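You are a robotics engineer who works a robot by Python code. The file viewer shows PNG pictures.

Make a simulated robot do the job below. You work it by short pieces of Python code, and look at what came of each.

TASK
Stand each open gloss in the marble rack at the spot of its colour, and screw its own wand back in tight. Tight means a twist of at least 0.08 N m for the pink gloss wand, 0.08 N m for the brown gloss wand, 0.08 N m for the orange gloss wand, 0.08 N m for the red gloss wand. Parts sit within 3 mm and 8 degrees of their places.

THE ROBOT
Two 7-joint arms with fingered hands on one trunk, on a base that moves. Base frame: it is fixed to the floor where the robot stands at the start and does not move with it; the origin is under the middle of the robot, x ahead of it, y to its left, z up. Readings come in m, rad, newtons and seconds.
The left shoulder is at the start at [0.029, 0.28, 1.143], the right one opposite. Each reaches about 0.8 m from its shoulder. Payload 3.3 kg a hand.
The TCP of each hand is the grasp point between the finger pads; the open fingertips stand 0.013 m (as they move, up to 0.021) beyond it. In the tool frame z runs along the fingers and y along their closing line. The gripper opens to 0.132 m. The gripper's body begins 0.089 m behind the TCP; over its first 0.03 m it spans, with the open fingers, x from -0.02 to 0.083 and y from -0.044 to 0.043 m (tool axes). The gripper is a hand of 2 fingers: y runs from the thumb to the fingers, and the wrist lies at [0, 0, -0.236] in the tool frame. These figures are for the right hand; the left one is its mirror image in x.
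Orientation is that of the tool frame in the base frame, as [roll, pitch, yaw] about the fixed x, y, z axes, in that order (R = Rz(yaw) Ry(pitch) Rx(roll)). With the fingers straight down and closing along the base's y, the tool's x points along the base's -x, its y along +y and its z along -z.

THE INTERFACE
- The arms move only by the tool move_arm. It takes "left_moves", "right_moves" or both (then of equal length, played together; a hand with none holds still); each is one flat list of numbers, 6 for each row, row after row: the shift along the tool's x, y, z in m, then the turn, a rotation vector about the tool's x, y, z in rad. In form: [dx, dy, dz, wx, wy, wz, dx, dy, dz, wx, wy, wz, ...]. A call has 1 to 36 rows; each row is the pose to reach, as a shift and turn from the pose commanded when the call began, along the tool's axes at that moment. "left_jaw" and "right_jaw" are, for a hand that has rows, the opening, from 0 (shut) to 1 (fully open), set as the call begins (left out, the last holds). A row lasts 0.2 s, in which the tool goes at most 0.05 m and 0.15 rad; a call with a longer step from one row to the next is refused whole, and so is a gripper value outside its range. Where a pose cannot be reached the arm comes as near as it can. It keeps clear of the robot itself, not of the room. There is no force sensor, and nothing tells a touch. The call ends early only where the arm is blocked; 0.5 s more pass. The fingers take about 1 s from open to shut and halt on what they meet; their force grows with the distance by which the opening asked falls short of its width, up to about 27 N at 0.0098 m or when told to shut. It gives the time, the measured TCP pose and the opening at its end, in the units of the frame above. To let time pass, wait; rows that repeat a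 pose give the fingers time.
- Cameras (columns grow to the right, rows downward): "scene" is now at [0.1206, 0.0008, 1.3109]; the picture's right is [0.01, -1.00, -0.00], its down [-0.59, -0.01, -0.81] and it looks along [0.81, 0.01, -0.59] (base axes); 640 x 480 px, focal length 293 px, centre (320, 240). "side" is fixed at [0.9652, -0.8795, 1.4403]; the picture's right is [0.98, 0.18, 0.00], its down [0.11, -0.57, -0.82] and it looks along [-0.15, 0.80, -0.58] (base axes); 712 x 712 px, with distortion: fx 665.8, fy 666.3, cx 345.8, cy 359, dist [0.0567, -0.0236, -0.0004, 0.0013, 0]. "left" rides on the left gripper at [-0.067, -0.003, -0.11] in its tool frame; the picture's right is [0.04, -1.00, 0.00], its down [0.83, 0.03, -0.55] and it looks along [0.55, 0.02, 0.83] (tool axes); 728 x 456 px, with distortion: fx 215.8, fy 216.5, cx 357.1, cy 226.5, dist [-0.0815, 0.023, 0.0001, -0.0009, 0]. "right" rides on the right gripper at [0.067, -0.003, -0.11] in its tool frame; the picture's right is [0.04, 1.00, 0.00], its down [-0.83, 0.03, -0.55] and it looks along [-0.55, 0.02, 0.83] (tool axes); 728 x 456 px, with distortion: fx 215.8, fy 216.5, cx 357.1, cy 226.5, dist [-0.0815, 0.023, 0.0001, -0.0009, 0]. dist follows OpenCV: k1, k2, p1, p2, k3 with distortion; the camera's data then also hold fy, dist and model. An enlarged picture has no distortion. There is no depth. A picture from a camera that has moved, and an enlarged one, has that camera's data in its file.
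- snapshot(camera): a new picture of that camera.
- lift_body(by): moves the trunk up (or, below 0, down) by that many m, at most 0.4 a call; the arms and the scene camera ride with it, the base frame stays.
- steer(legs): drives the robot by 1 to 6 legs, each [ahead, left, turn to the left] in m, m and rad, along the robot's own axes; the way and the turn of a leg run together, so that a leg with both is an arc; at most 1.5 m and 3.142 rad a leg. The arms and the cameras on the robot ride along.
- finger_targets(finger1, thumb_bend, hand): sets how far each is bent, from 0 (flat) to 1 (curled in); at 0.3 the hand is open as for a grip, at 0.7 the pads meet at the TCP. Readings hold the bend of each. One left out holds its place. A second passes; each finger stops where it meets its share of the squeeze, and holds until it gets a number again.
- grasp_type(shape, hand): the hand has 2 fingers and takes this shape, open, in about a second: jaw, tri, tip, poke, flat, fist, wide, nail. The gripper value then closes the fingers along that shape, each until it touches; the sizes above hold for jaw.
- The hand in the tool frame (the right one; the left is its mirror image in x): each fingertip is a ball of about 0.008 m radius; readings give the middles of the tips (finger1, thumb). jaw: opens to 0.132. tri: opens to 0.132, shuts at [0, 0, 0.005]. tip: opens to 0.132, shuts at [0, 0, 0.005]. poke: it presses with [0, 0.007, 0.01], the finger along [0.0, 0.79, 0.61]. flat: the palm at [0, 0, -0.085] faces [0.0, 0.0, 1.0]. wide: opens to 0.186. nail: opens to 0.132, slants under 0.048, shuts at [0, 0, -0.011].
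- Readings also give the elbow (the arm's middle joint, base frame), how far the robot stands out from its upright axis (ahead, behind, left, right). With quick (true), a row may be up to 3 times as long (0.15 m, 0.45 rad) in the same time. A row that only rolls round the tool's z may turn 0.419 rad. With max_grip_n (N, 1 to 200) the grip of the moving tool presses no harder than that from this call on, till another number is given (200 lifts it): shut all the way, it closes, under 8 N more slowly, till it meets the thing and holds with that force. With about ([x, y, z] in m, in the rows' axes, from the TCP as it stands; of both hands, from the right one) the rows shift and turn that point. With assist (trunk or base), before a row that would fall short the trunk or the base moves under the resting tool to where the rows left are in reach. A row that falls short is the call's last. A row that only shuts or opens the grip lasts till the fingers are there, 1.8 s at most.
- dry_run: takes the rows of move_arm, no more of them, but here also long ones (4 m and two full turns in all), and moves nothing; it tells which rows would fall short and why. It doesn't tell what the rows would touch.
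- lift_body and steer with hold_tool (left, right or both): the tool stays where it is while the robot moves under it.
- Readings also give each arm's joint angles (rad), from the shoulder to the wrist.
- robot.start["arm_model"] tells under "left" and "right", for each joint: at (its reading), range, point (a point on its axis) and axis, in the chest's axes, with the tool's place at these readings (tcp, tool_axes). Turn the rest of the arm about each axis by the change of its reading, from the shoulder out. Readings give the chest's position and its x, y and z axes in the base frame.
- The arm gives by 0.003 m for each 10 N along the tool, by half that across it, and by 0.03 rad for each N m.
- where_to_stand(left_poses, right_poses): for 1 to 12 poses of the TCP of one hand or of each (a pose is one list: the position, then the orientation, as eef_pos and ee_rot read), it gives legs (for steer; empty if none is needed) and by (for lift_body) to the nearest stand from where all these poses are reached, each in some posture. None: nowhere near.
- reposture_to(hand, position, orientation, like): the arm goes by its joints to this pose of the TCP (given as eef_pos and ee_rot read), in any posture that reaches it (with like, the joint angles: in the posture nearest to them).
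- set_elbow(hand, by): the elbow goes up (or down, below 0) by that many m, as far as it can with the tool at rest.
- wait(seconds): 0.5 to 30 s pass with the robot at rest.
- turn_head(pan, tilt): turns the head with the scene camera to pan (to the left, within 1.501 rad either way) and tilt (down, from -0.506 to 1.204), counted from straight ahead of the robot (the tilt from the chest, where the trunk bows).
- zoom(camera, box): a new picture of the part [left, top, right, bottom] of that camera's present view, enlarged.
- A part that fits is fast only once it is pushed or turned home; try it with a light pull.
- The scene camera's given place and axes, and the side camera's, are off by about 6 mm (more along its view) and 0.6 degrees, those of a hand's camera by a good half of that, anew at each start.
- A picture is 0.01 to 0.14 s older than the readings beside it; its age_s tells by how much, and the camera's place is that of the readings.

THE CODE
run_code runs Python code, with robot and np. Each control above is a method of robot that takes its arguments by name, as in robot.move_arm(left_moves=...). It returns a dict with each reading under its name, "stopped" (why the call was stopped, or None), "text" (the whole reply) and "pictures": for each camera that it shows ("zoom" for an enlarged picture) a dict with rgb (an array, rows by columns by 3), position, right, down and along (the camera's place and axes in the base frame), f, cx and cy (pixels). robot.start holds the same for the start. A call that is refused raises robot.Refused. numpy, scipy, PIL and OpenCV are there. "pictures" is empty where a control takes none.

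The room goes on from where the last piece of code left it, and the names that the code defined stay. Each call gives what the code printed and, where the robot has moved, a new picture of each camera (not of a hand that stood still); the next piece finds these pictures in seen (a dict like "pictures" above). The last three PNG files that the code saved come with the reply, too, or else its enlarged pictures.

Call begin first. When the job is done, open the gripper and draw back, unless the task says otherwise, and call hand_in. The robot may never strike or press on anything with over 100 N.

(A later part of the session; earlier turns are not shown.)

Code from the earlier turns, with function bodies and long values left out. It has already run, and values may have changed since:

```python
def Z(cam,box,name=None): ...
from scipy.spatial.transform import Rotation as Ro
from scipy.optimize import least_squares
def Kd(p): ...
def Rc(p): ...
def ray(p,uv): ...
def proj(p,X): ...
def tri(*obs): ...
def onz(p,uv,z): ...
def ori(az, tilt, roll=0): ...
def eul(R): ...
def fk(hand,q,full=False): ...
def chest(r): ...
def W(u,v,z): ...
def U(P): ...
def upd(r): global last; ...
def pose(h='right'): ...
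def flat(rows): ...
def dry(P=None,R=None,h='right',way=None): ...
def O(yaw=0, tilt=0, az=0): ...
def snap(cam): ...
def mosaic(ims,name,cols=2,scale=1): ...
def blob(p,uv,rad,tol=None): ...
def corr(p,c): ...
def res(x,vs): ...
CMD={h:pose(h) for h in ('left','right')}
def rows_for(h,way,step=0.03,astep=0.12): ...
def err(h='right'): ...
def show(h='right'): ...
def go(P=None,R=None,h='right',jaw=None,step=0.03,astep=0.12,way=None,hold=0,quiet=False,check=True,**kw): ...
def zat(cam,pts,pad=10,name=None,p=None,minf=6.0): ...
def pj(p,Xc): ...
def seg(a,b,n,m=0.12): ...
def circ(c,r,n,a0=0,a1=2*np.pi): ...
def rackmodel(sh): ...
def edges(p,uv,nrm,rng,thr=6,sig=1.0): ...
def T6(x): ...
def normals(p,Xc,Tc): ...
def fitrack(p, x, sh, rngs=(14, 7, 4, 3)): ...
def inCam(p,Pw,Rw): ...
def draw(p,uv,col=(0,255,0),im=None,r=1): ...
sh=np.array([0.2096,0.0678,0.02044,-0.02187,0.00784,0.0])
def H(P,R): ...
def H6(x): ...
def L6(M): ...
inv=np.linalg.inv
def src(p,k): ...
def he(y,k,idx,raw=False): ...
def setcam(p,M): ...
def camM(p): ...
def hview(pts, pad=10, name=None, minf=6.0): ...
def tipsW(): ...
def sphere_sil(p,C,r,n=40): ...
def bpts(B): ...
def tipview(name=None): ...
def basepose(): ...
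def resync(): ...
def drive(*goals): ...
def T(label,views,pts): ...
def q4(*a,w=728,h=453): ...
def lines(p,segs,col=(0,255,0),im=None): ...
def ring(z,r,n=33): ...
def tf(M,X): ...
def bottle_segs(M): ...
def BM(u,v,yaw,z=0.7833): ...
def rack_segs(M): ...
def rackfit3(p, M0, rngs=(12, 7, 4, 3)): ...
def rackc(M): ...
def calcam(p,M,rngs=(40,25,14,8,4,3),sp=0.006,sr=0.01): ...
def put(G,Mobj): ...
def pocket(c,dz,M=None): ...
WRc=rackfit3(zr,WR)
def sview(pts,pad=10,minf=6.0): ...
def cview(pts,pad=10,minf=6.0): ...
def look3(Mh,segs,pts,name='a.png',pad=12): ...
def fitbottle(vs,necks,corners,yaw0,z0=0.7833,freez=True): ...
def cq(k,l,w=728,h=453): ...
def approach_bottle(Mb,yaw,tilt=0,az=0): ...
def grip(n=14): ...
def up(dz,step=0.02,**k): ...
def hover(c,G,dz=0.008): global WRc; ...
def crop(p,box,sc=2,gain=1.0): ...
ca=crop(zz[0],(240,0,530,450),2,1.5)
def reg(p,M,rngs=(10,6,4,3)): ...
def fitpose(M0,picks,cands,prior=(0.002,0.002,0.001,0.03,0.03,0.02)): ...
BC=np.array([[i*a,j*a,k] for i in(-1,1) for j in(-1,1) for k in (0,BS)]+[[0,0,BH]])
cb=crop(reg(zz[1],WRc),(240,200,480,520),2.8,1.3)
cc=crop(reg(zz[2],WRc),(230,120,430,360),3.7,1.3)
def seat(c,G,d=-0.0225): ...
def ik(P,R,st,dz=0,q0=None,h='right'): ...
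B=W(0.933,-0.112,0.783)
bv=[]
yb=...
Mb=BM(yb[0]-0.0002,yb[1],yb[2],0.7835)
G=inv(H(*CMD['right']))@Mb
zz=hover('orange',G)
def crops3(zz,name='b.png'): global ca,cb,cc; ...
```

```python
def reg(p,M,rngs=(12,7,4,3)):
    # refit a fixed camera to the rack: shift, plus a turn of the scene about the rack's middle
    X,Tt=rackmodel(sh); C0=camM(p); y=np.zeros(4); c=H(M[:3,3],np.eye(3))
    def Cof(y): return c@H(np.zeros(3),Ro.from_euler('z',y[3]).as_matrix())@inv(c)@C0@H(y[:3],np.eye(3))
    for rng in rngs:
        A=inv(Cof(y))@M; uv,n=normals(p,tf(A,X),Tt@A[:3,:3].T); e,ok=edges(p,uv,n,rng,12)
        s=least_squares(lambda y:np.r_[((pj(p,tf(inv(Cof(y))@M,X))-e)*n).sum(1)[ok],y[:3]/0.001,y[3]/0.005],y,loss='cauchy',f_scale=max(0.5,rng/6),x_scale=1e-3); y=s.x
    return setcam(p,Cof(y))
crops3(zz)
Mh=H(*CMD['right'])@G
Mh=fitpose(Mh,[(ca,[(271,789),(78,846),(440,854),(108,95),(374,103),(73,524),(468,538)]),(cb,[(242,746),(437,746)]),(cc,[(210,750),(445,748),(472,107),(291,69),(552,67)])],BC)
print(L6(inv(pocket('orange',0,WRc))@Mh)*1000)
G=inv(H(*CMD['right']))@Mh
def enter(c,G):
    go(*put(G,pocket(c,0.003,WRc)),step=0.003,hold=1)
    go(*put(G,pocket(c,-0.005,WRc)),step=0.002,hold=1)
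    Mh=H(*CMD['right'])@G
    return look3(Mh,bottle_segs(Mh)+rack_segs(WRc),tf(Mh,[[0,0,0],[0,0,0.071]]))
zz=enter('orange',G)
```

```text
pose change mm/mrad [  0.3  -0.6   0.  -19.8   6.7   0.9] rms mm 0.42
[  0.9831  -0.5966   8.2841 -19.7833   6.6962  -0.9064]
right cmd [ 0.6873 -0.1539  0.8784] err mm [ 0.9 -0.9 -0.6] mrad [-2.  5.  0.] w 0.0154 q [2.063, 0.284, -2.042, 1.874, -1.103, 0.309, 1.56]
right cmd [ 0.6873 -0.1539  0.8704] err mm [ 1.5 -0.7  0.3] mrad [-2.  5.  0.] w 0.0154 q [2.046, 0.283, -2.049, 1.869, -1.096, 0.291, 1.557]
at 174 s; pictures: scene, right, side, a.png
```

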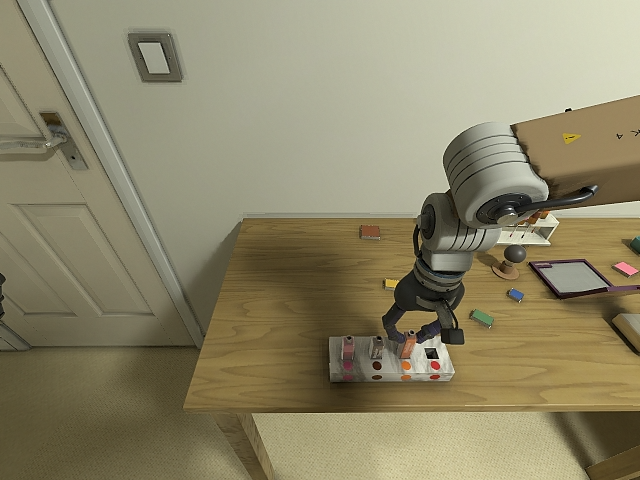

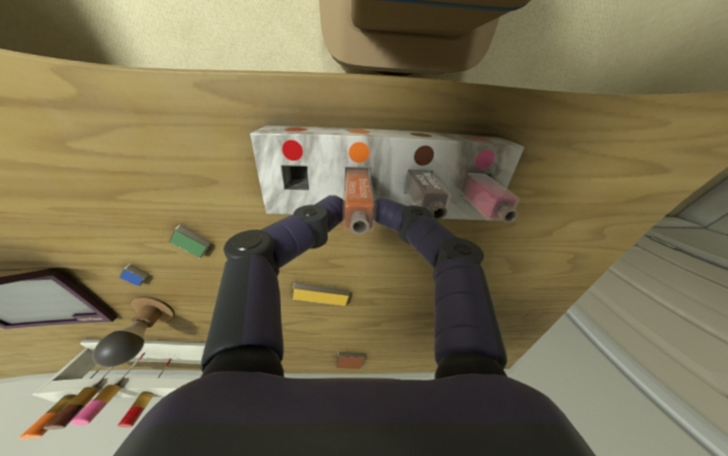

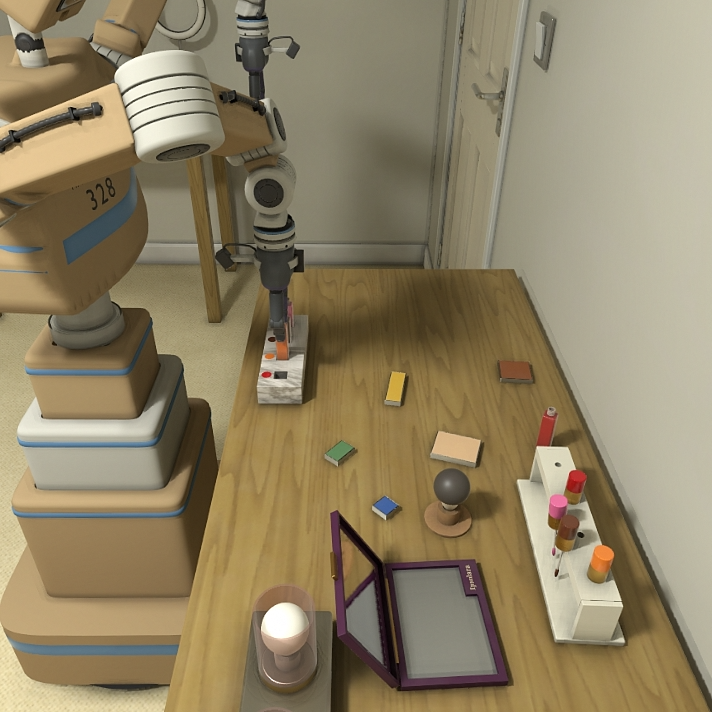

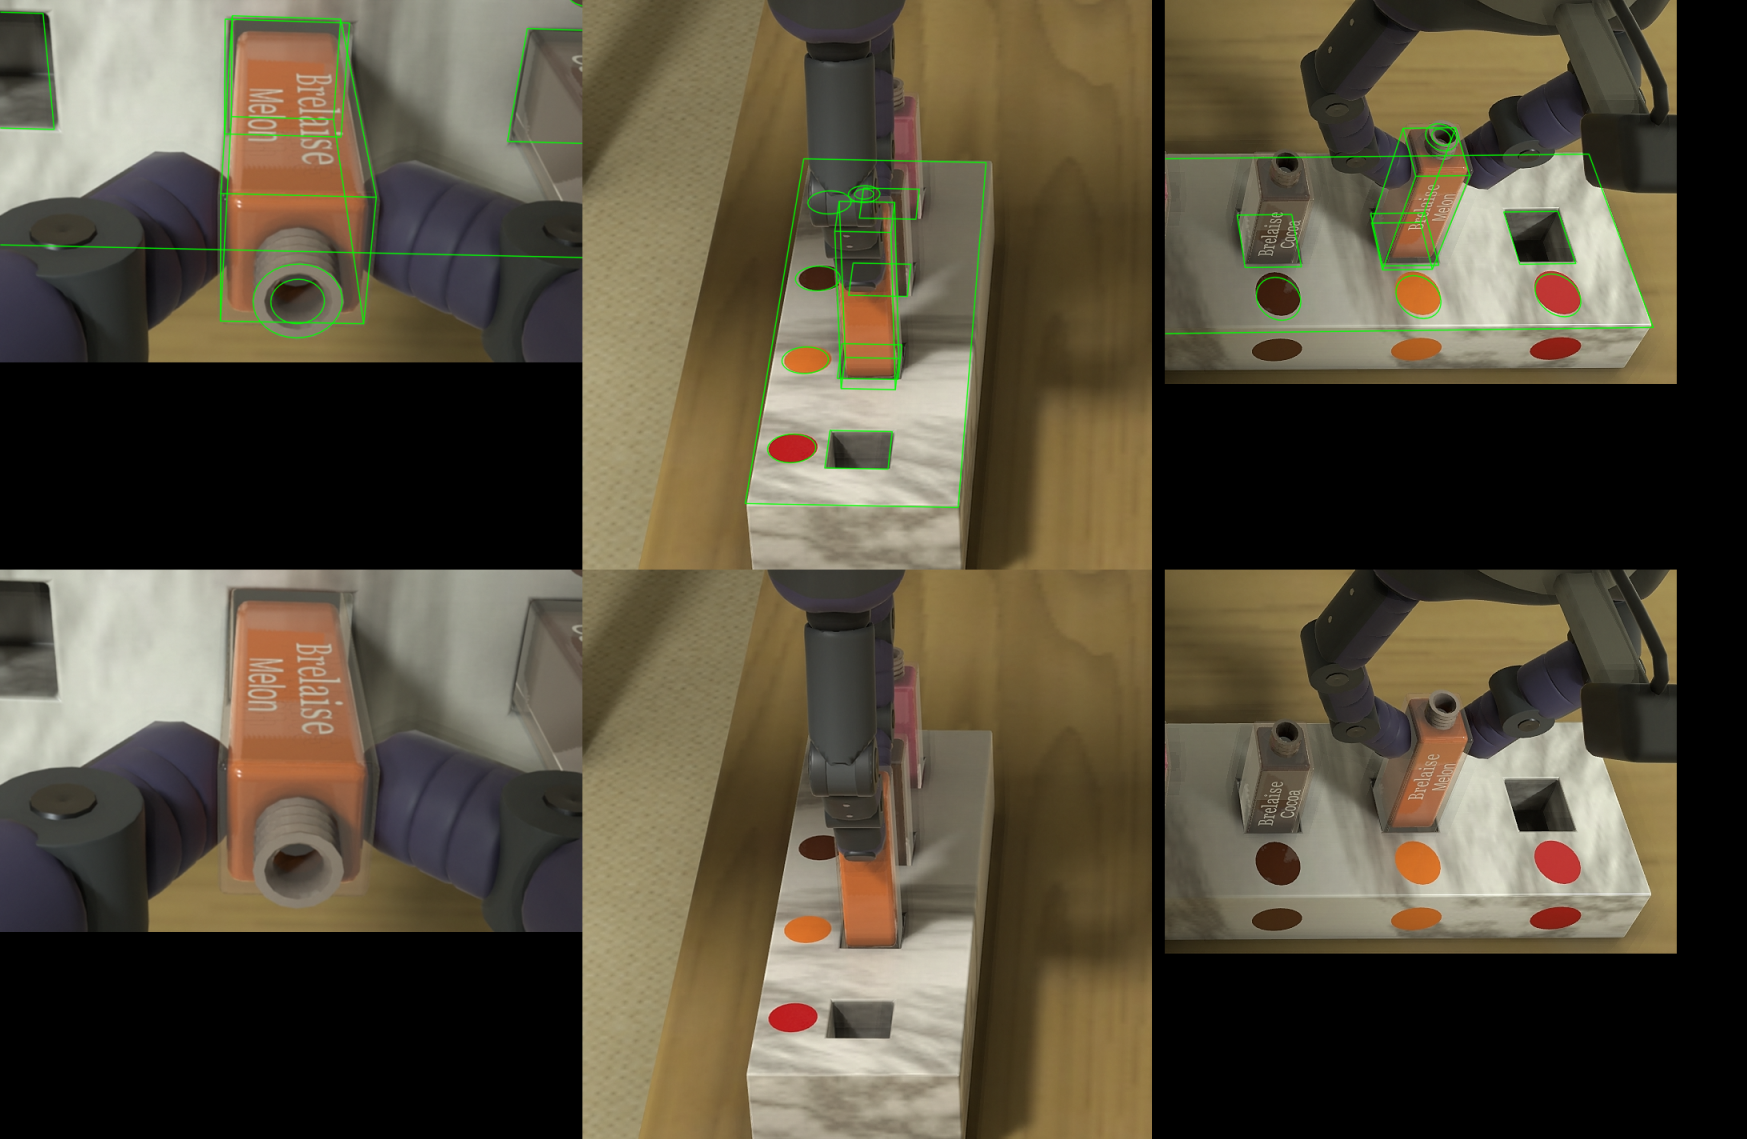

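```python
seat('orange',G,-0.0222)
go(W(0.68,-0.25,0.98),O(0),jaw=0.35)
drive((0.315,-0.19,0.52),(0.43,-0.19,0.52))
robot.turn_head(pan=-0.6,tilt=0.7)
Z('side',[50,250,330,560],'b.png');
```

```text
right cmd [ 0.6873 -0.1539  0.8574] err mm [ 0.7 -0.4 -0.6] mrad [-2.  5.  0.] w 0.0154 q [2.011, 0.278, -2.061, 1.866, -1.084, 0.258, 1.555]
right cmd [ 0.6873 -0.1539  0.8532] err mm [ 0.7 -1.4 -1.5] mrad [-2.  5.  0.] w 0.0154 q [2.014, 0.269, -2.087, 1.862, -1.056, 0.253, 1.559]
right cmd [ 0.6873 -0.1539  0.8532] err mm [ 0.7 -1.9 -1.5] mrad [-1.  5.  0.] w 0.0327 q [2.014, 0.271, -2.087, 1.864, -1.056, 0.253, 1.559]
right cmd [ 0.6873 -0.1539  0.9132] err mm [ 0.4  1.1 -0.4] mrad [-2.  5.  0.] w 0.0313 q [2.142, 0.293, -2.009, 1.874, -1.138, 0.398, 1.557]
right cmd [ 0.68 -0.25  0.98] err mm [-1.2 -0.7 -0.1] mrad [6. 4. 2.] w 0.0438 q [2.367, 0.557, -2.07, 1.957, -1.269, 0.557, 1.321]
base [ 0.4328 -0.1893] 0.5126076722265034
right cmd [ 0.8723 -0.2269  0.98  ] err mm [ 0.  -0.2 -0.8] mrad [-2.  7. -1.] w 0.0438 q [2.365, 0.55, -2.068, 1.953, -1.271, 0.557, 1.325]
at 188 s; pictures: scene, right, left, side, a.png, b.png
```

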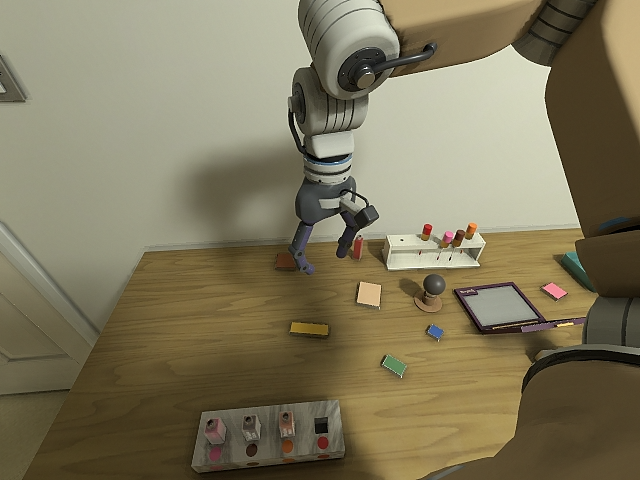

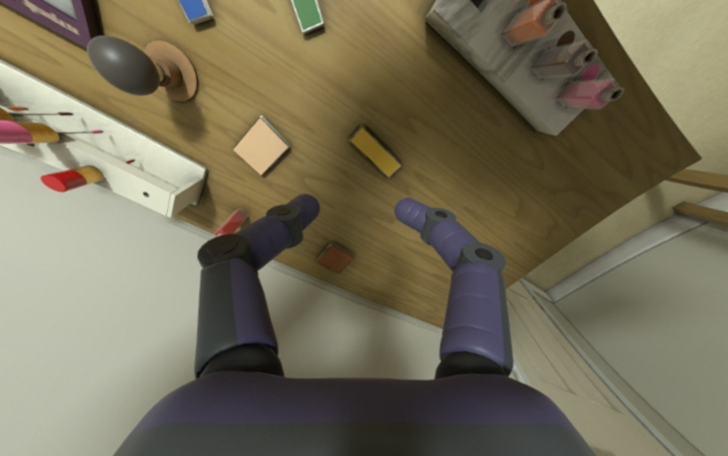

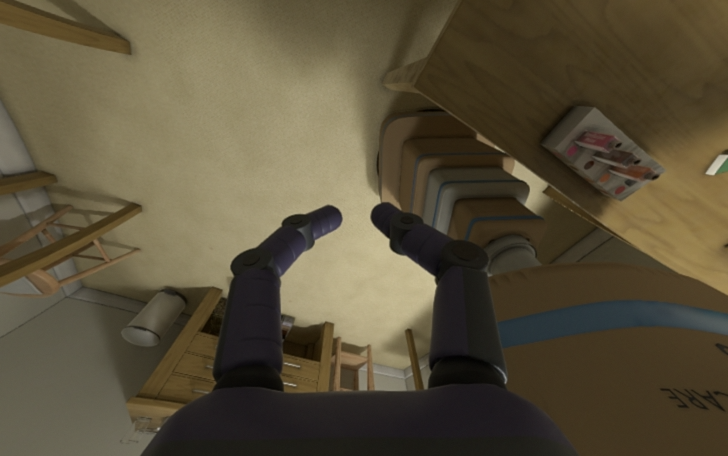

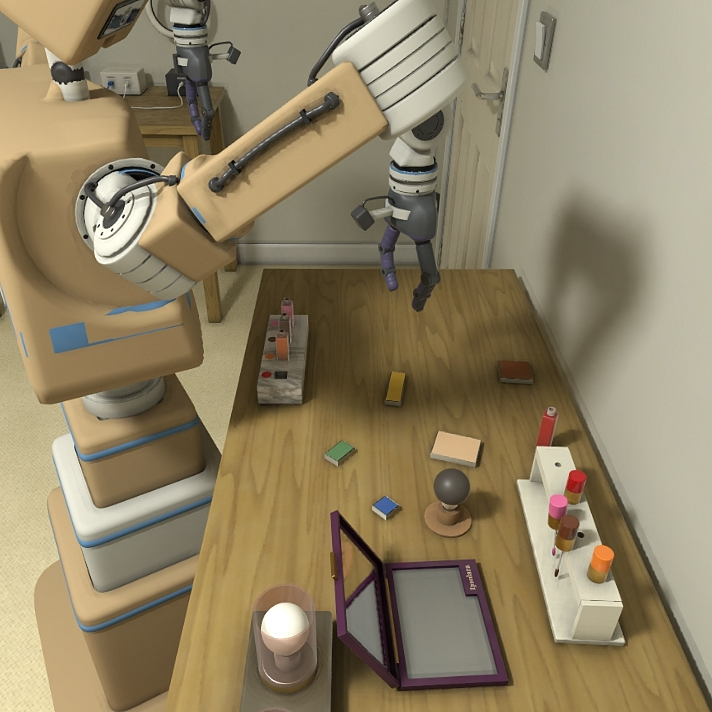

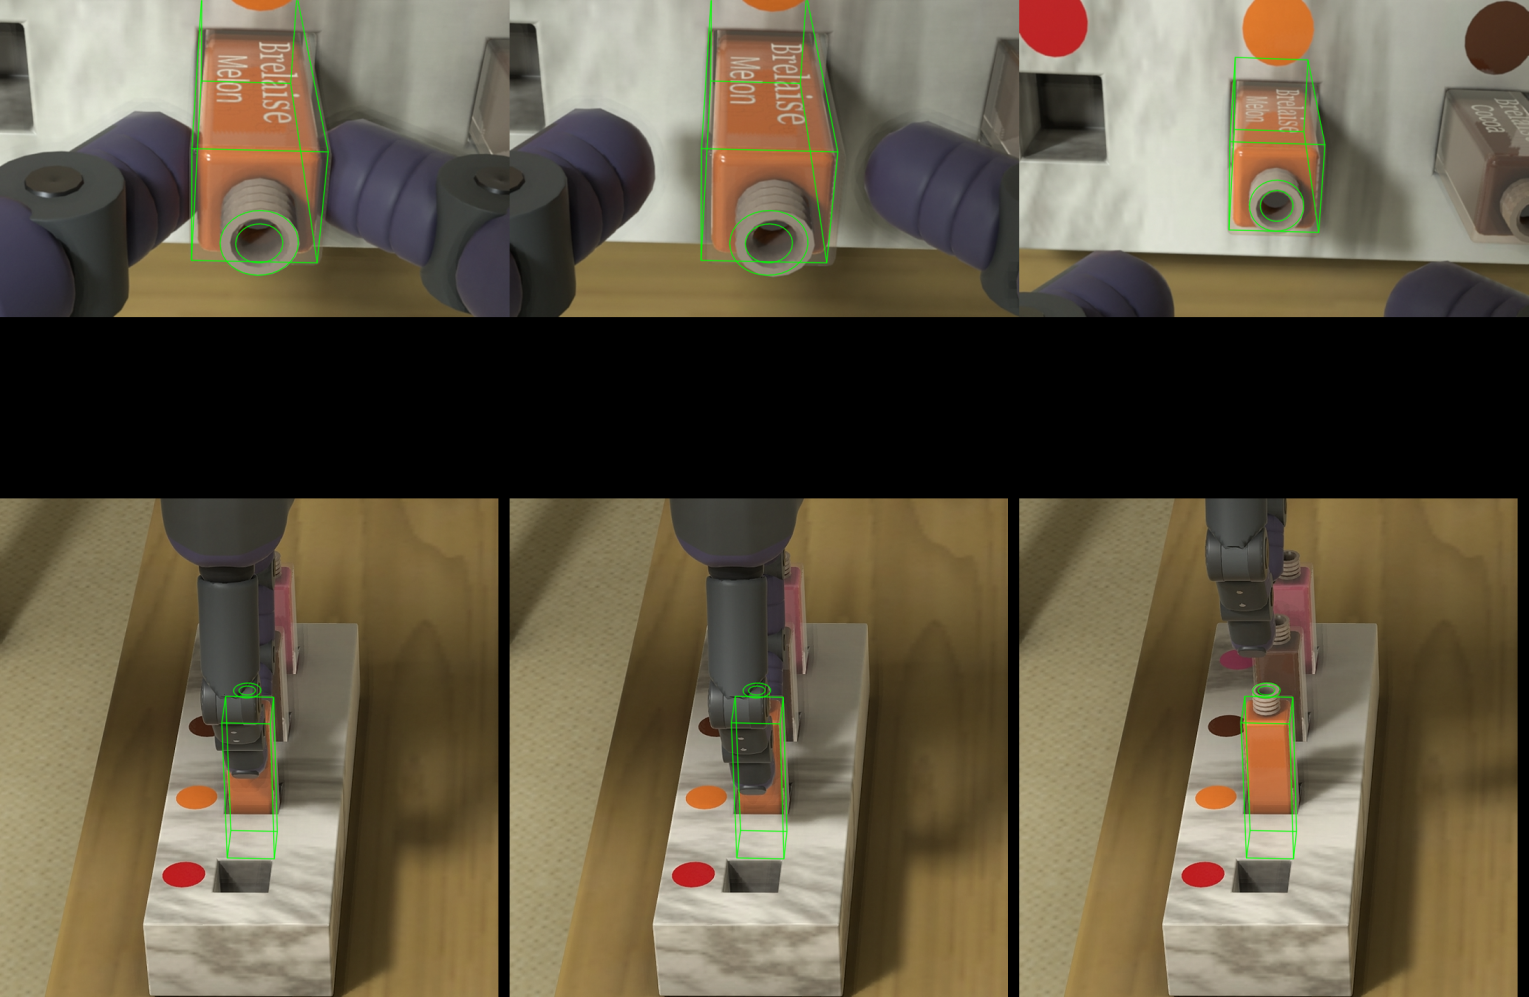

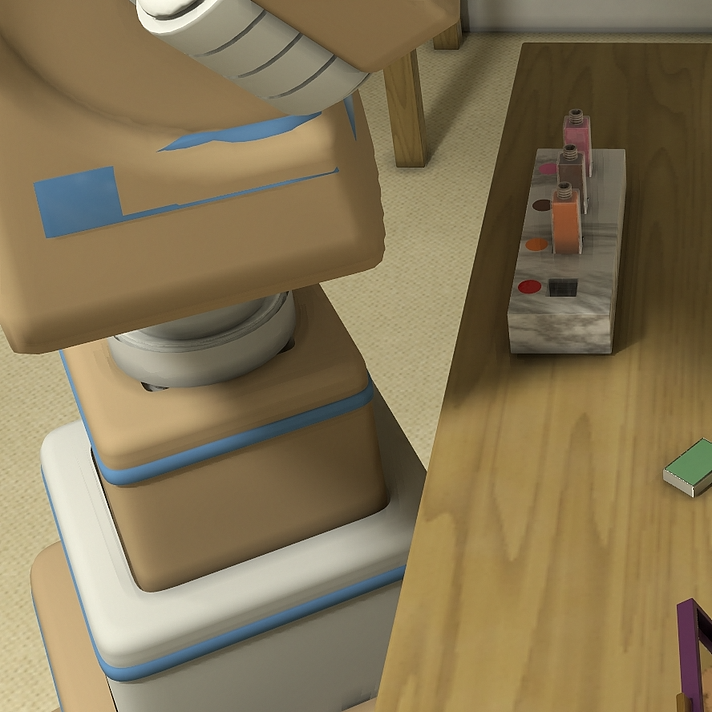

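```python
drive((0.457,-0.19,0.52))
B=W(1.072,-0.332,0.783); bv=[]
go(B+W(-0.03,0,0.18),O(0.2))
for du,dv,z_,yaw in [(-0.01,0,0.94,0.2),(-0.01,0.0,0.92,0.7),(-0.035,0,0.92,0.2),(-0.01,0,0.92,-0.4)]:
    go(B+W(du,dv,z_-0.783),O(yaw),hold=2); bv.append(hview(bpts(B),pad=4))
mosaic(bv,'b.png')
```

```text
base [ 0.4569 -0.1868] 0.5126076722265034
right cmd [ 0.8962 -0.2264  0.98  ] err mm [ 0.3  0.2 -1.2] mrad [-2.  7. -1.] w 0.0438 q [2.365, 0.55, -2.068, 1.953, -1.271, 0.557, 1.325]
right cmd [ 1.042 -0.332  0.963] err mm [ 0.1  0.5 -1.4] mrad [-1. -0. -1.] w 0.0438 q [2.307, 0.656, -2.382, 1.384, -1.337, 0.583, 0.89]
right cmd [ 1.062 -0.332  0.94 ] err mm [-0.5  1.  -0.8] mrad [-3.  6. -2.] w 0.0438 q [2.218, 0.623, -2.409, 1.264, -1.288, 0.593, 0.833]
right cmd [ 1.062 -0.332  0.92 ] err mm [-0.1  0.9 -2.7] mrad [1. 2. 3.] w 0.0438 q [2.18, 0.641, -2.412, 1.292, -1.232, 0.557, 0.367]
right cmd [ 1.037 -0.332  0.92 ] err mm [ 0.7  1.1 -2.1] mrad [-3.  0.  3.] w 0.0438 q [2.171, 0.735, -2.258, 1.445, -1.333, 0.435, 0.93]
right cmd [ 1.062 -0.332  0.92 ] err mm [-0.5  0.4 -1.6] mrad [-2.  7. -4.] w 0.0438 q [2.128, 0.665, -2.276, 1.243, -1.356, 0.497, 1.403]
at 198 s; pictures: scene, right, left, side, b.png
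```

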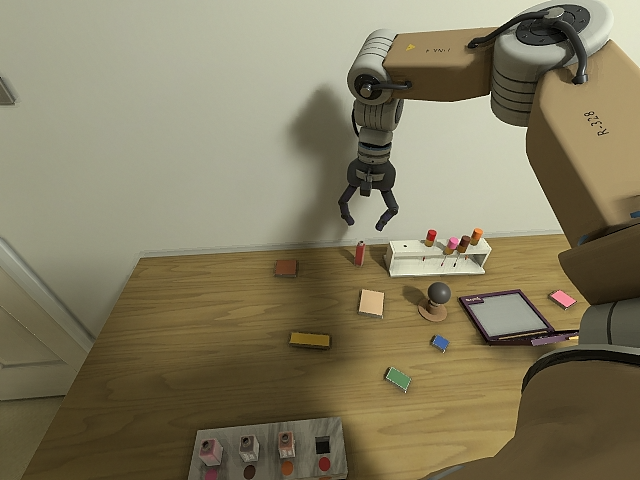

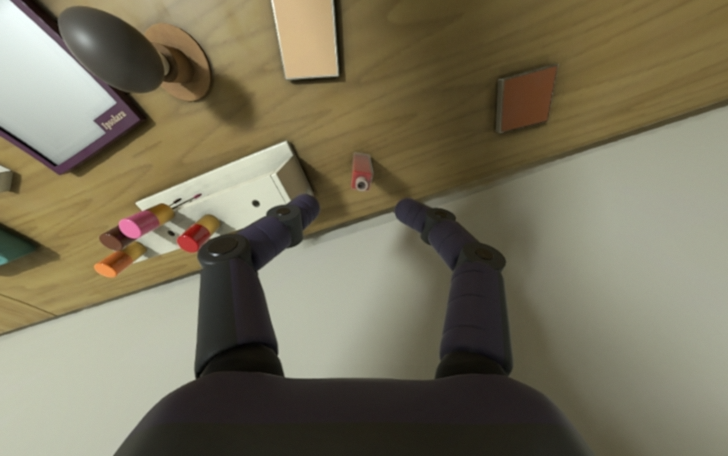

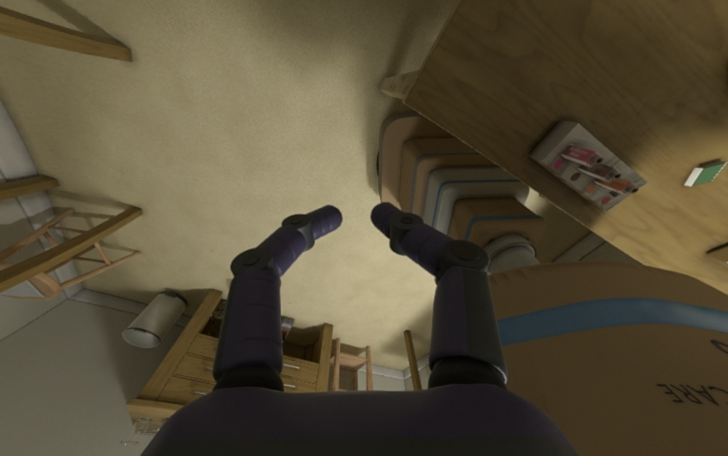

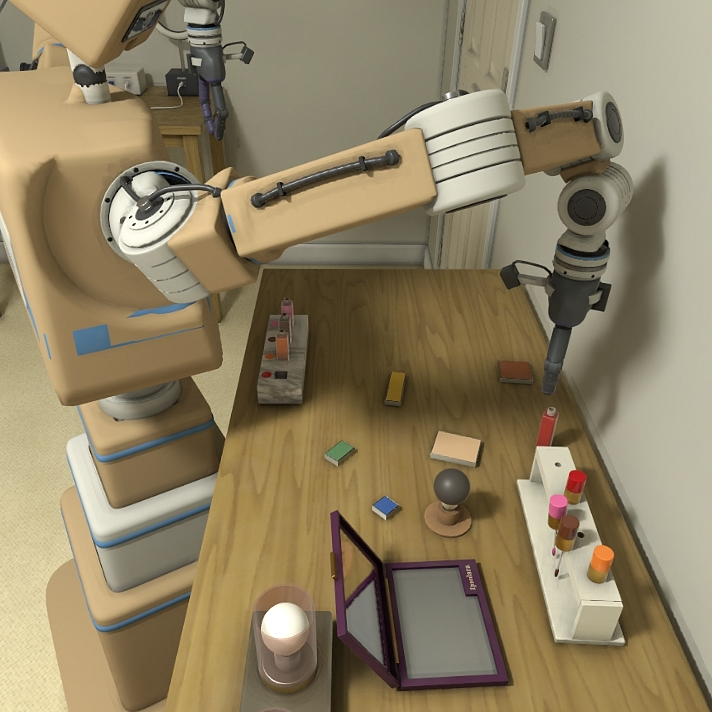

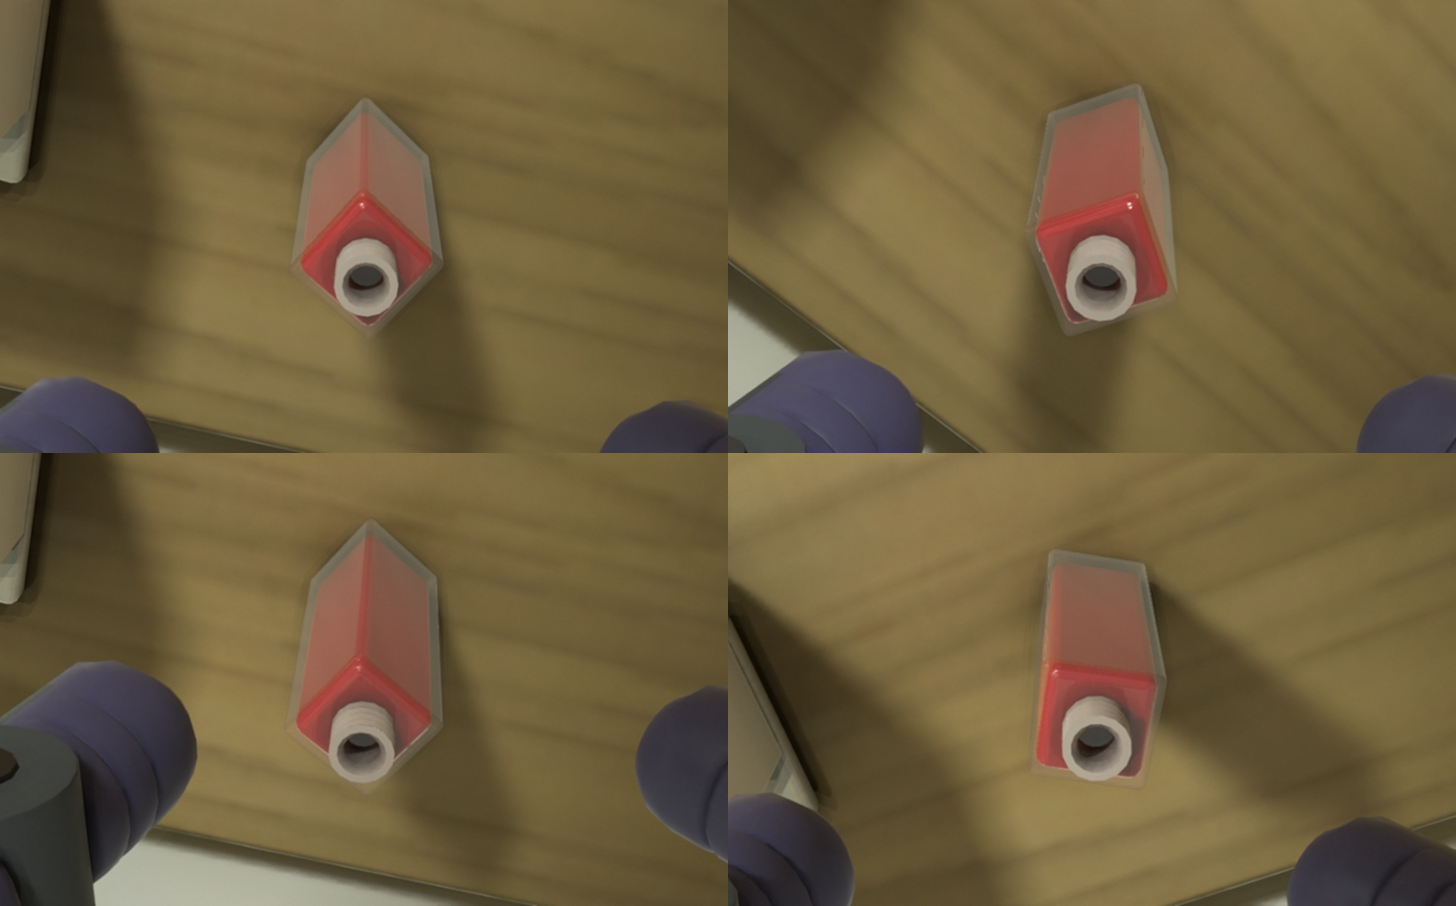

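```python
yb=fitbottle(bv,q4((366,287),(1101,286),(362,752),(1097,748)),
  [cq(0,[(291,267),(443,265),(370,337),(365,96),(307,158),(428,155)]),cq(1,[(1026,229),(1177,302),(1067,338),(1049,112),(1139,83)]),cq(2,[(286,727),(442,725),(370,518),(311,578),(437,577)]),cq(3,[(1031,771),(1144,787),(1166,675),(1050,549),(1145,563)])],-0.5)
Mb=BM(*yb)
mosaic([lines(p,bottle_segs(Mb)) for p in bv],'b.png',2,0.7)
pts=[W(1.0,-0.37,0.78),W(1.09,-0.37,0.9),W(1.0,-0.63,0.78),W(1.09,-0.63,0.9)]
h1=hview(pts,pad=5); c1=cview(pts,pad=2)
mosaic([h1,c1],'a.png')
```

```text
bottle [ 1.0716 -0.3317 -0.52    0.7833] rms 4.884180020365338
at 198 s; pictures: b.png, a.png
```

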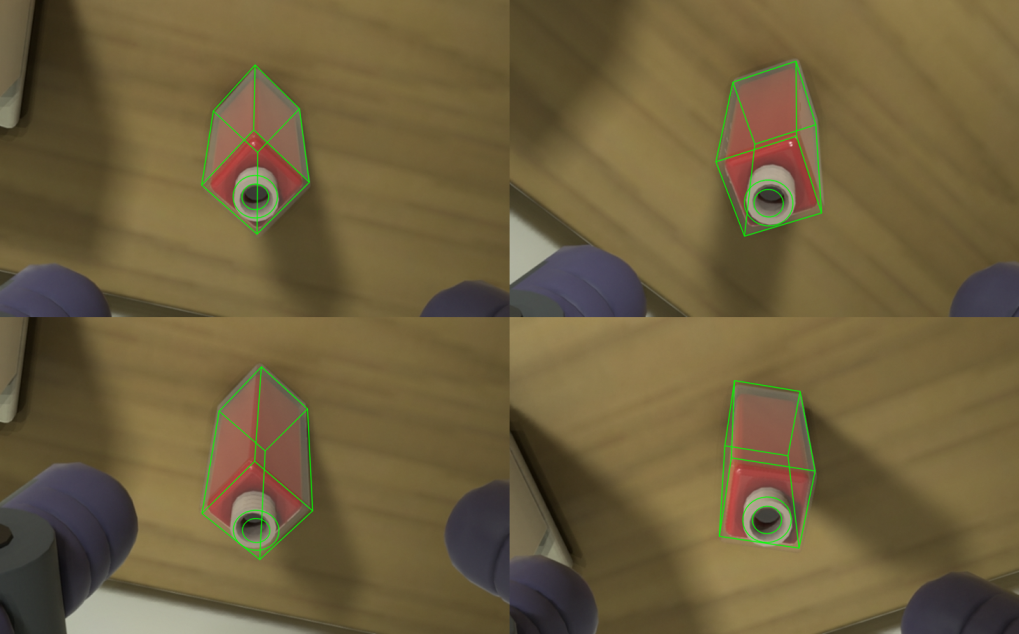

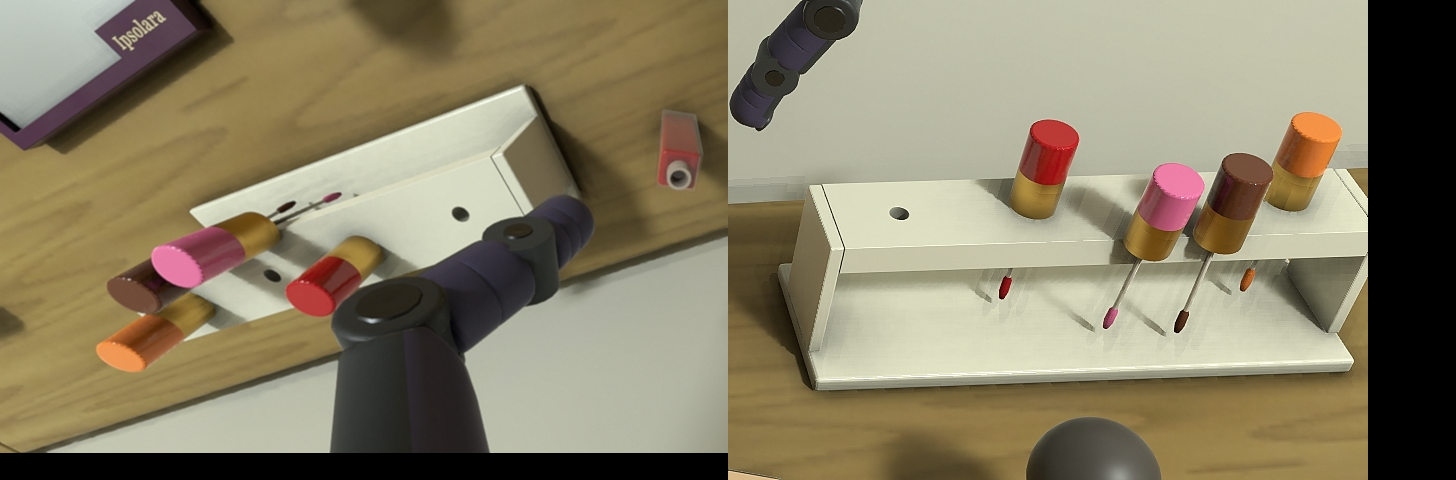

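```python
e=T('stand top corner',[h1,c1],[(500,148),(833-728,251)]); T('hole',[h1,c1],[(461,214),(899-728,213)])
for n,a_,b_ in [('red',(309,297),(1054,133)),('pink',(177,265),(1179,179)),('brown',(133,292),(1247,168)),('orange',(121,355),(1317,126))]:
    T(n,[h1,c1],[a_,(b_[0]-728,b_[1])])
assert U(e)[1]<-0.39
z=approach_bottle(Mb,yb[2])
```

```text
stand top corner [ 1.035  -0.4     0.8498] [1.24 1.24]
hole [ 1.0561 -0.4347  0.8488] [1.01 1.01]
red [ 1.0551 -0.4909  0.8874] [1.01 1.01]
pink [ 1.0244 -0.5292  0.8861] [1.04 1.04]
brown [ 1.0276 -0.5583  0.8865] [1.13 1.13]
orange [ 1.0513 -0.6001  0.886 ] [0.92 0.92]
right cmd [ 1.0716 -0.3317  0.892 ] err mm [-0.4  0.3 -2.4] mrad [-3.  8.  1.] w 0.0375 q [2.037, 0.656, -2.257, 1.178, -1.314, 0.468, 1.496]
right cmd [ 1.0716 -0.3317  0.842 ] err mm [-1.3 -0.2 -1.5] mrad [-4.  9.  4.] w 0.0379 q [1.918, 0.679, -2.231, 1.185, -1.225, 0.394, 1.525]
at 201 s; pictures: scene, right, side, a.png
```

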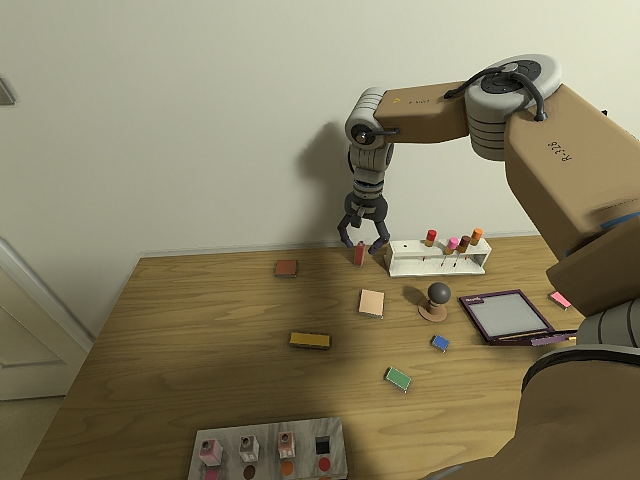

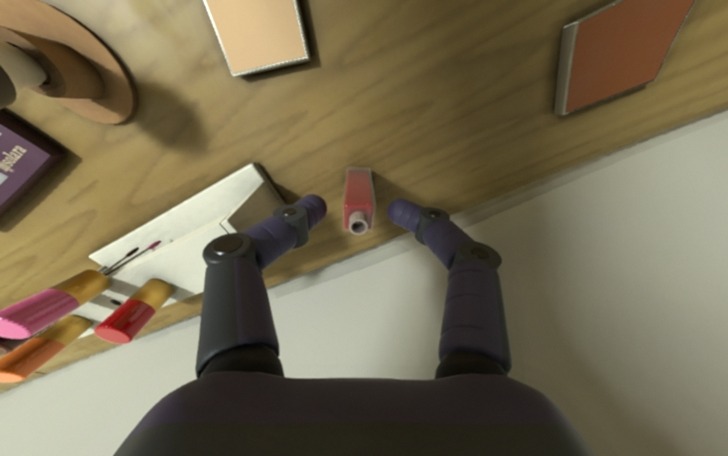

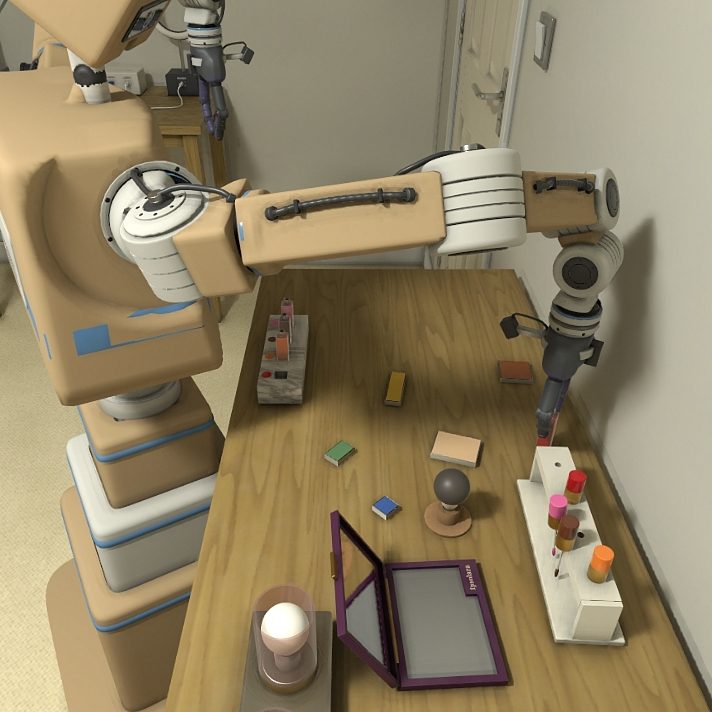

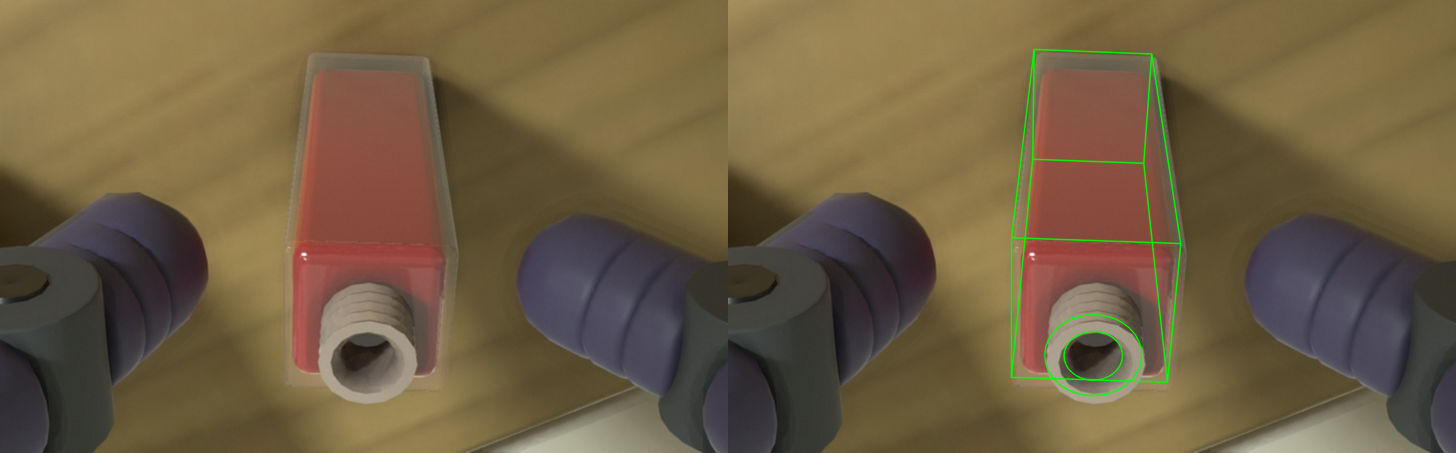

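```python
grip(); G=H([-0.0004,0.0003,0],np.eye(3))@inv(H(*CMD['right']))@Mb
up(0.012,0.006); up(0.07)
go(W(1.0,-0.29,0.96),O(0))
go(W(0.89,-0.24,0.985),O(0.52))
drive((0.315,-0.19,0.52),(0.315,-0.03,0))
robot.turn_head(pan=-0.1,tilt=0.7)
zz=hover('red',G)
def crops3(zz,name='b.png'):
    global ca,cb,cc
    ca=crop(zz[0],(240,0,530,450),2,1.4); cb=crop(reg(zz[1],WRc),(260,200,460,520),2.8,1.3); cc=crop(reg(zz[2],WRc),(235,120,405,360),3.5,1.3)
    mosaic([ca,cb,cc],name,3)
crops3(zz)
```

```text
grip 0.0157 [[0.0005, 0.0163, 0.0054], [0.0001, -0.0141, 0.0041]]
right cmd [ 1.0716 -0.3317  0.854 ] err mm [-0.7  0.8 -2.7] mrad [-2.  7.  1.] w 0.0157 q [1.944, 0.675, -2.229, 1.182, -1.251, 0.407, 1.515]
right cmd [ 1.0716 -0.3317  0.924 ] err mm [-1.5  0.5 -2. ] mrad [-2.  7.  1.] w 0.0157 q [2.086, 0.642, -2.25, 1.148, -1.382, 0.499, 1.454]
right cmd [ 1.   -0.29  0.96] err mm [-1.9  1.8 -1.1] mrad [-2.  5.  1.] w 0.0157 q [2.285, 0.651, -2.231, 1.583, -1.356, 0.515, 1.323]
right cmd [ 0.89  -0.24   0.985] err mm [-0.2  1.2 -0.9] mrad [-1.  4. -0.] w 0.0156 q [2.423, 0.576, -2.105, 2.014, -1.243, 0.576, 1.342]
base [ 0.3156 -0.0333] -0.002098257497050504
right cmd [ 0.6689 -0.289   0.985 ] err mm [-0.1  0.5 -1.4] mrad [-1.  7. -0.] w 0.0156 q [2.421, 0.576, -2.107, 2.012, -1.244, 0.576, 1.342]
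right cmd [ 0.6872 -0.2035  0.9459] err mm [-0.8  0.5 -0.6] mrad [ 5.  9. -1.] w 0.0156 q [2.238, 0.328, -2.021, 1.876, -1.169, 0.497, 1.518]
right cmd [ 0.6872 -0.2035  0.8959] err mm [ 0.3 -1.5 -2.4] mrad [-1.  3. -2.] w 0.0156 q [2.135, 0.318, -2.082, 1.902, -1.096, 0.361, 1.548]
rack fit [1.15 0.9  2.33 0.77] res 0.16 109
right cmd [ 0.6885 -0.2026  0.8862] err mm [-0.8 -1.5 -1.6] mrad [ 2.  3. -2.] w 0.0156 q [2.112, 0.311, -2.089, 1.894, -1.087, 0.34, 1.546]
rack fit [-0.27 -0.05 -1.25  1.17] res 0.18 115
at 218 s; pictures: scene, right, left, side, a.png, b.png
```

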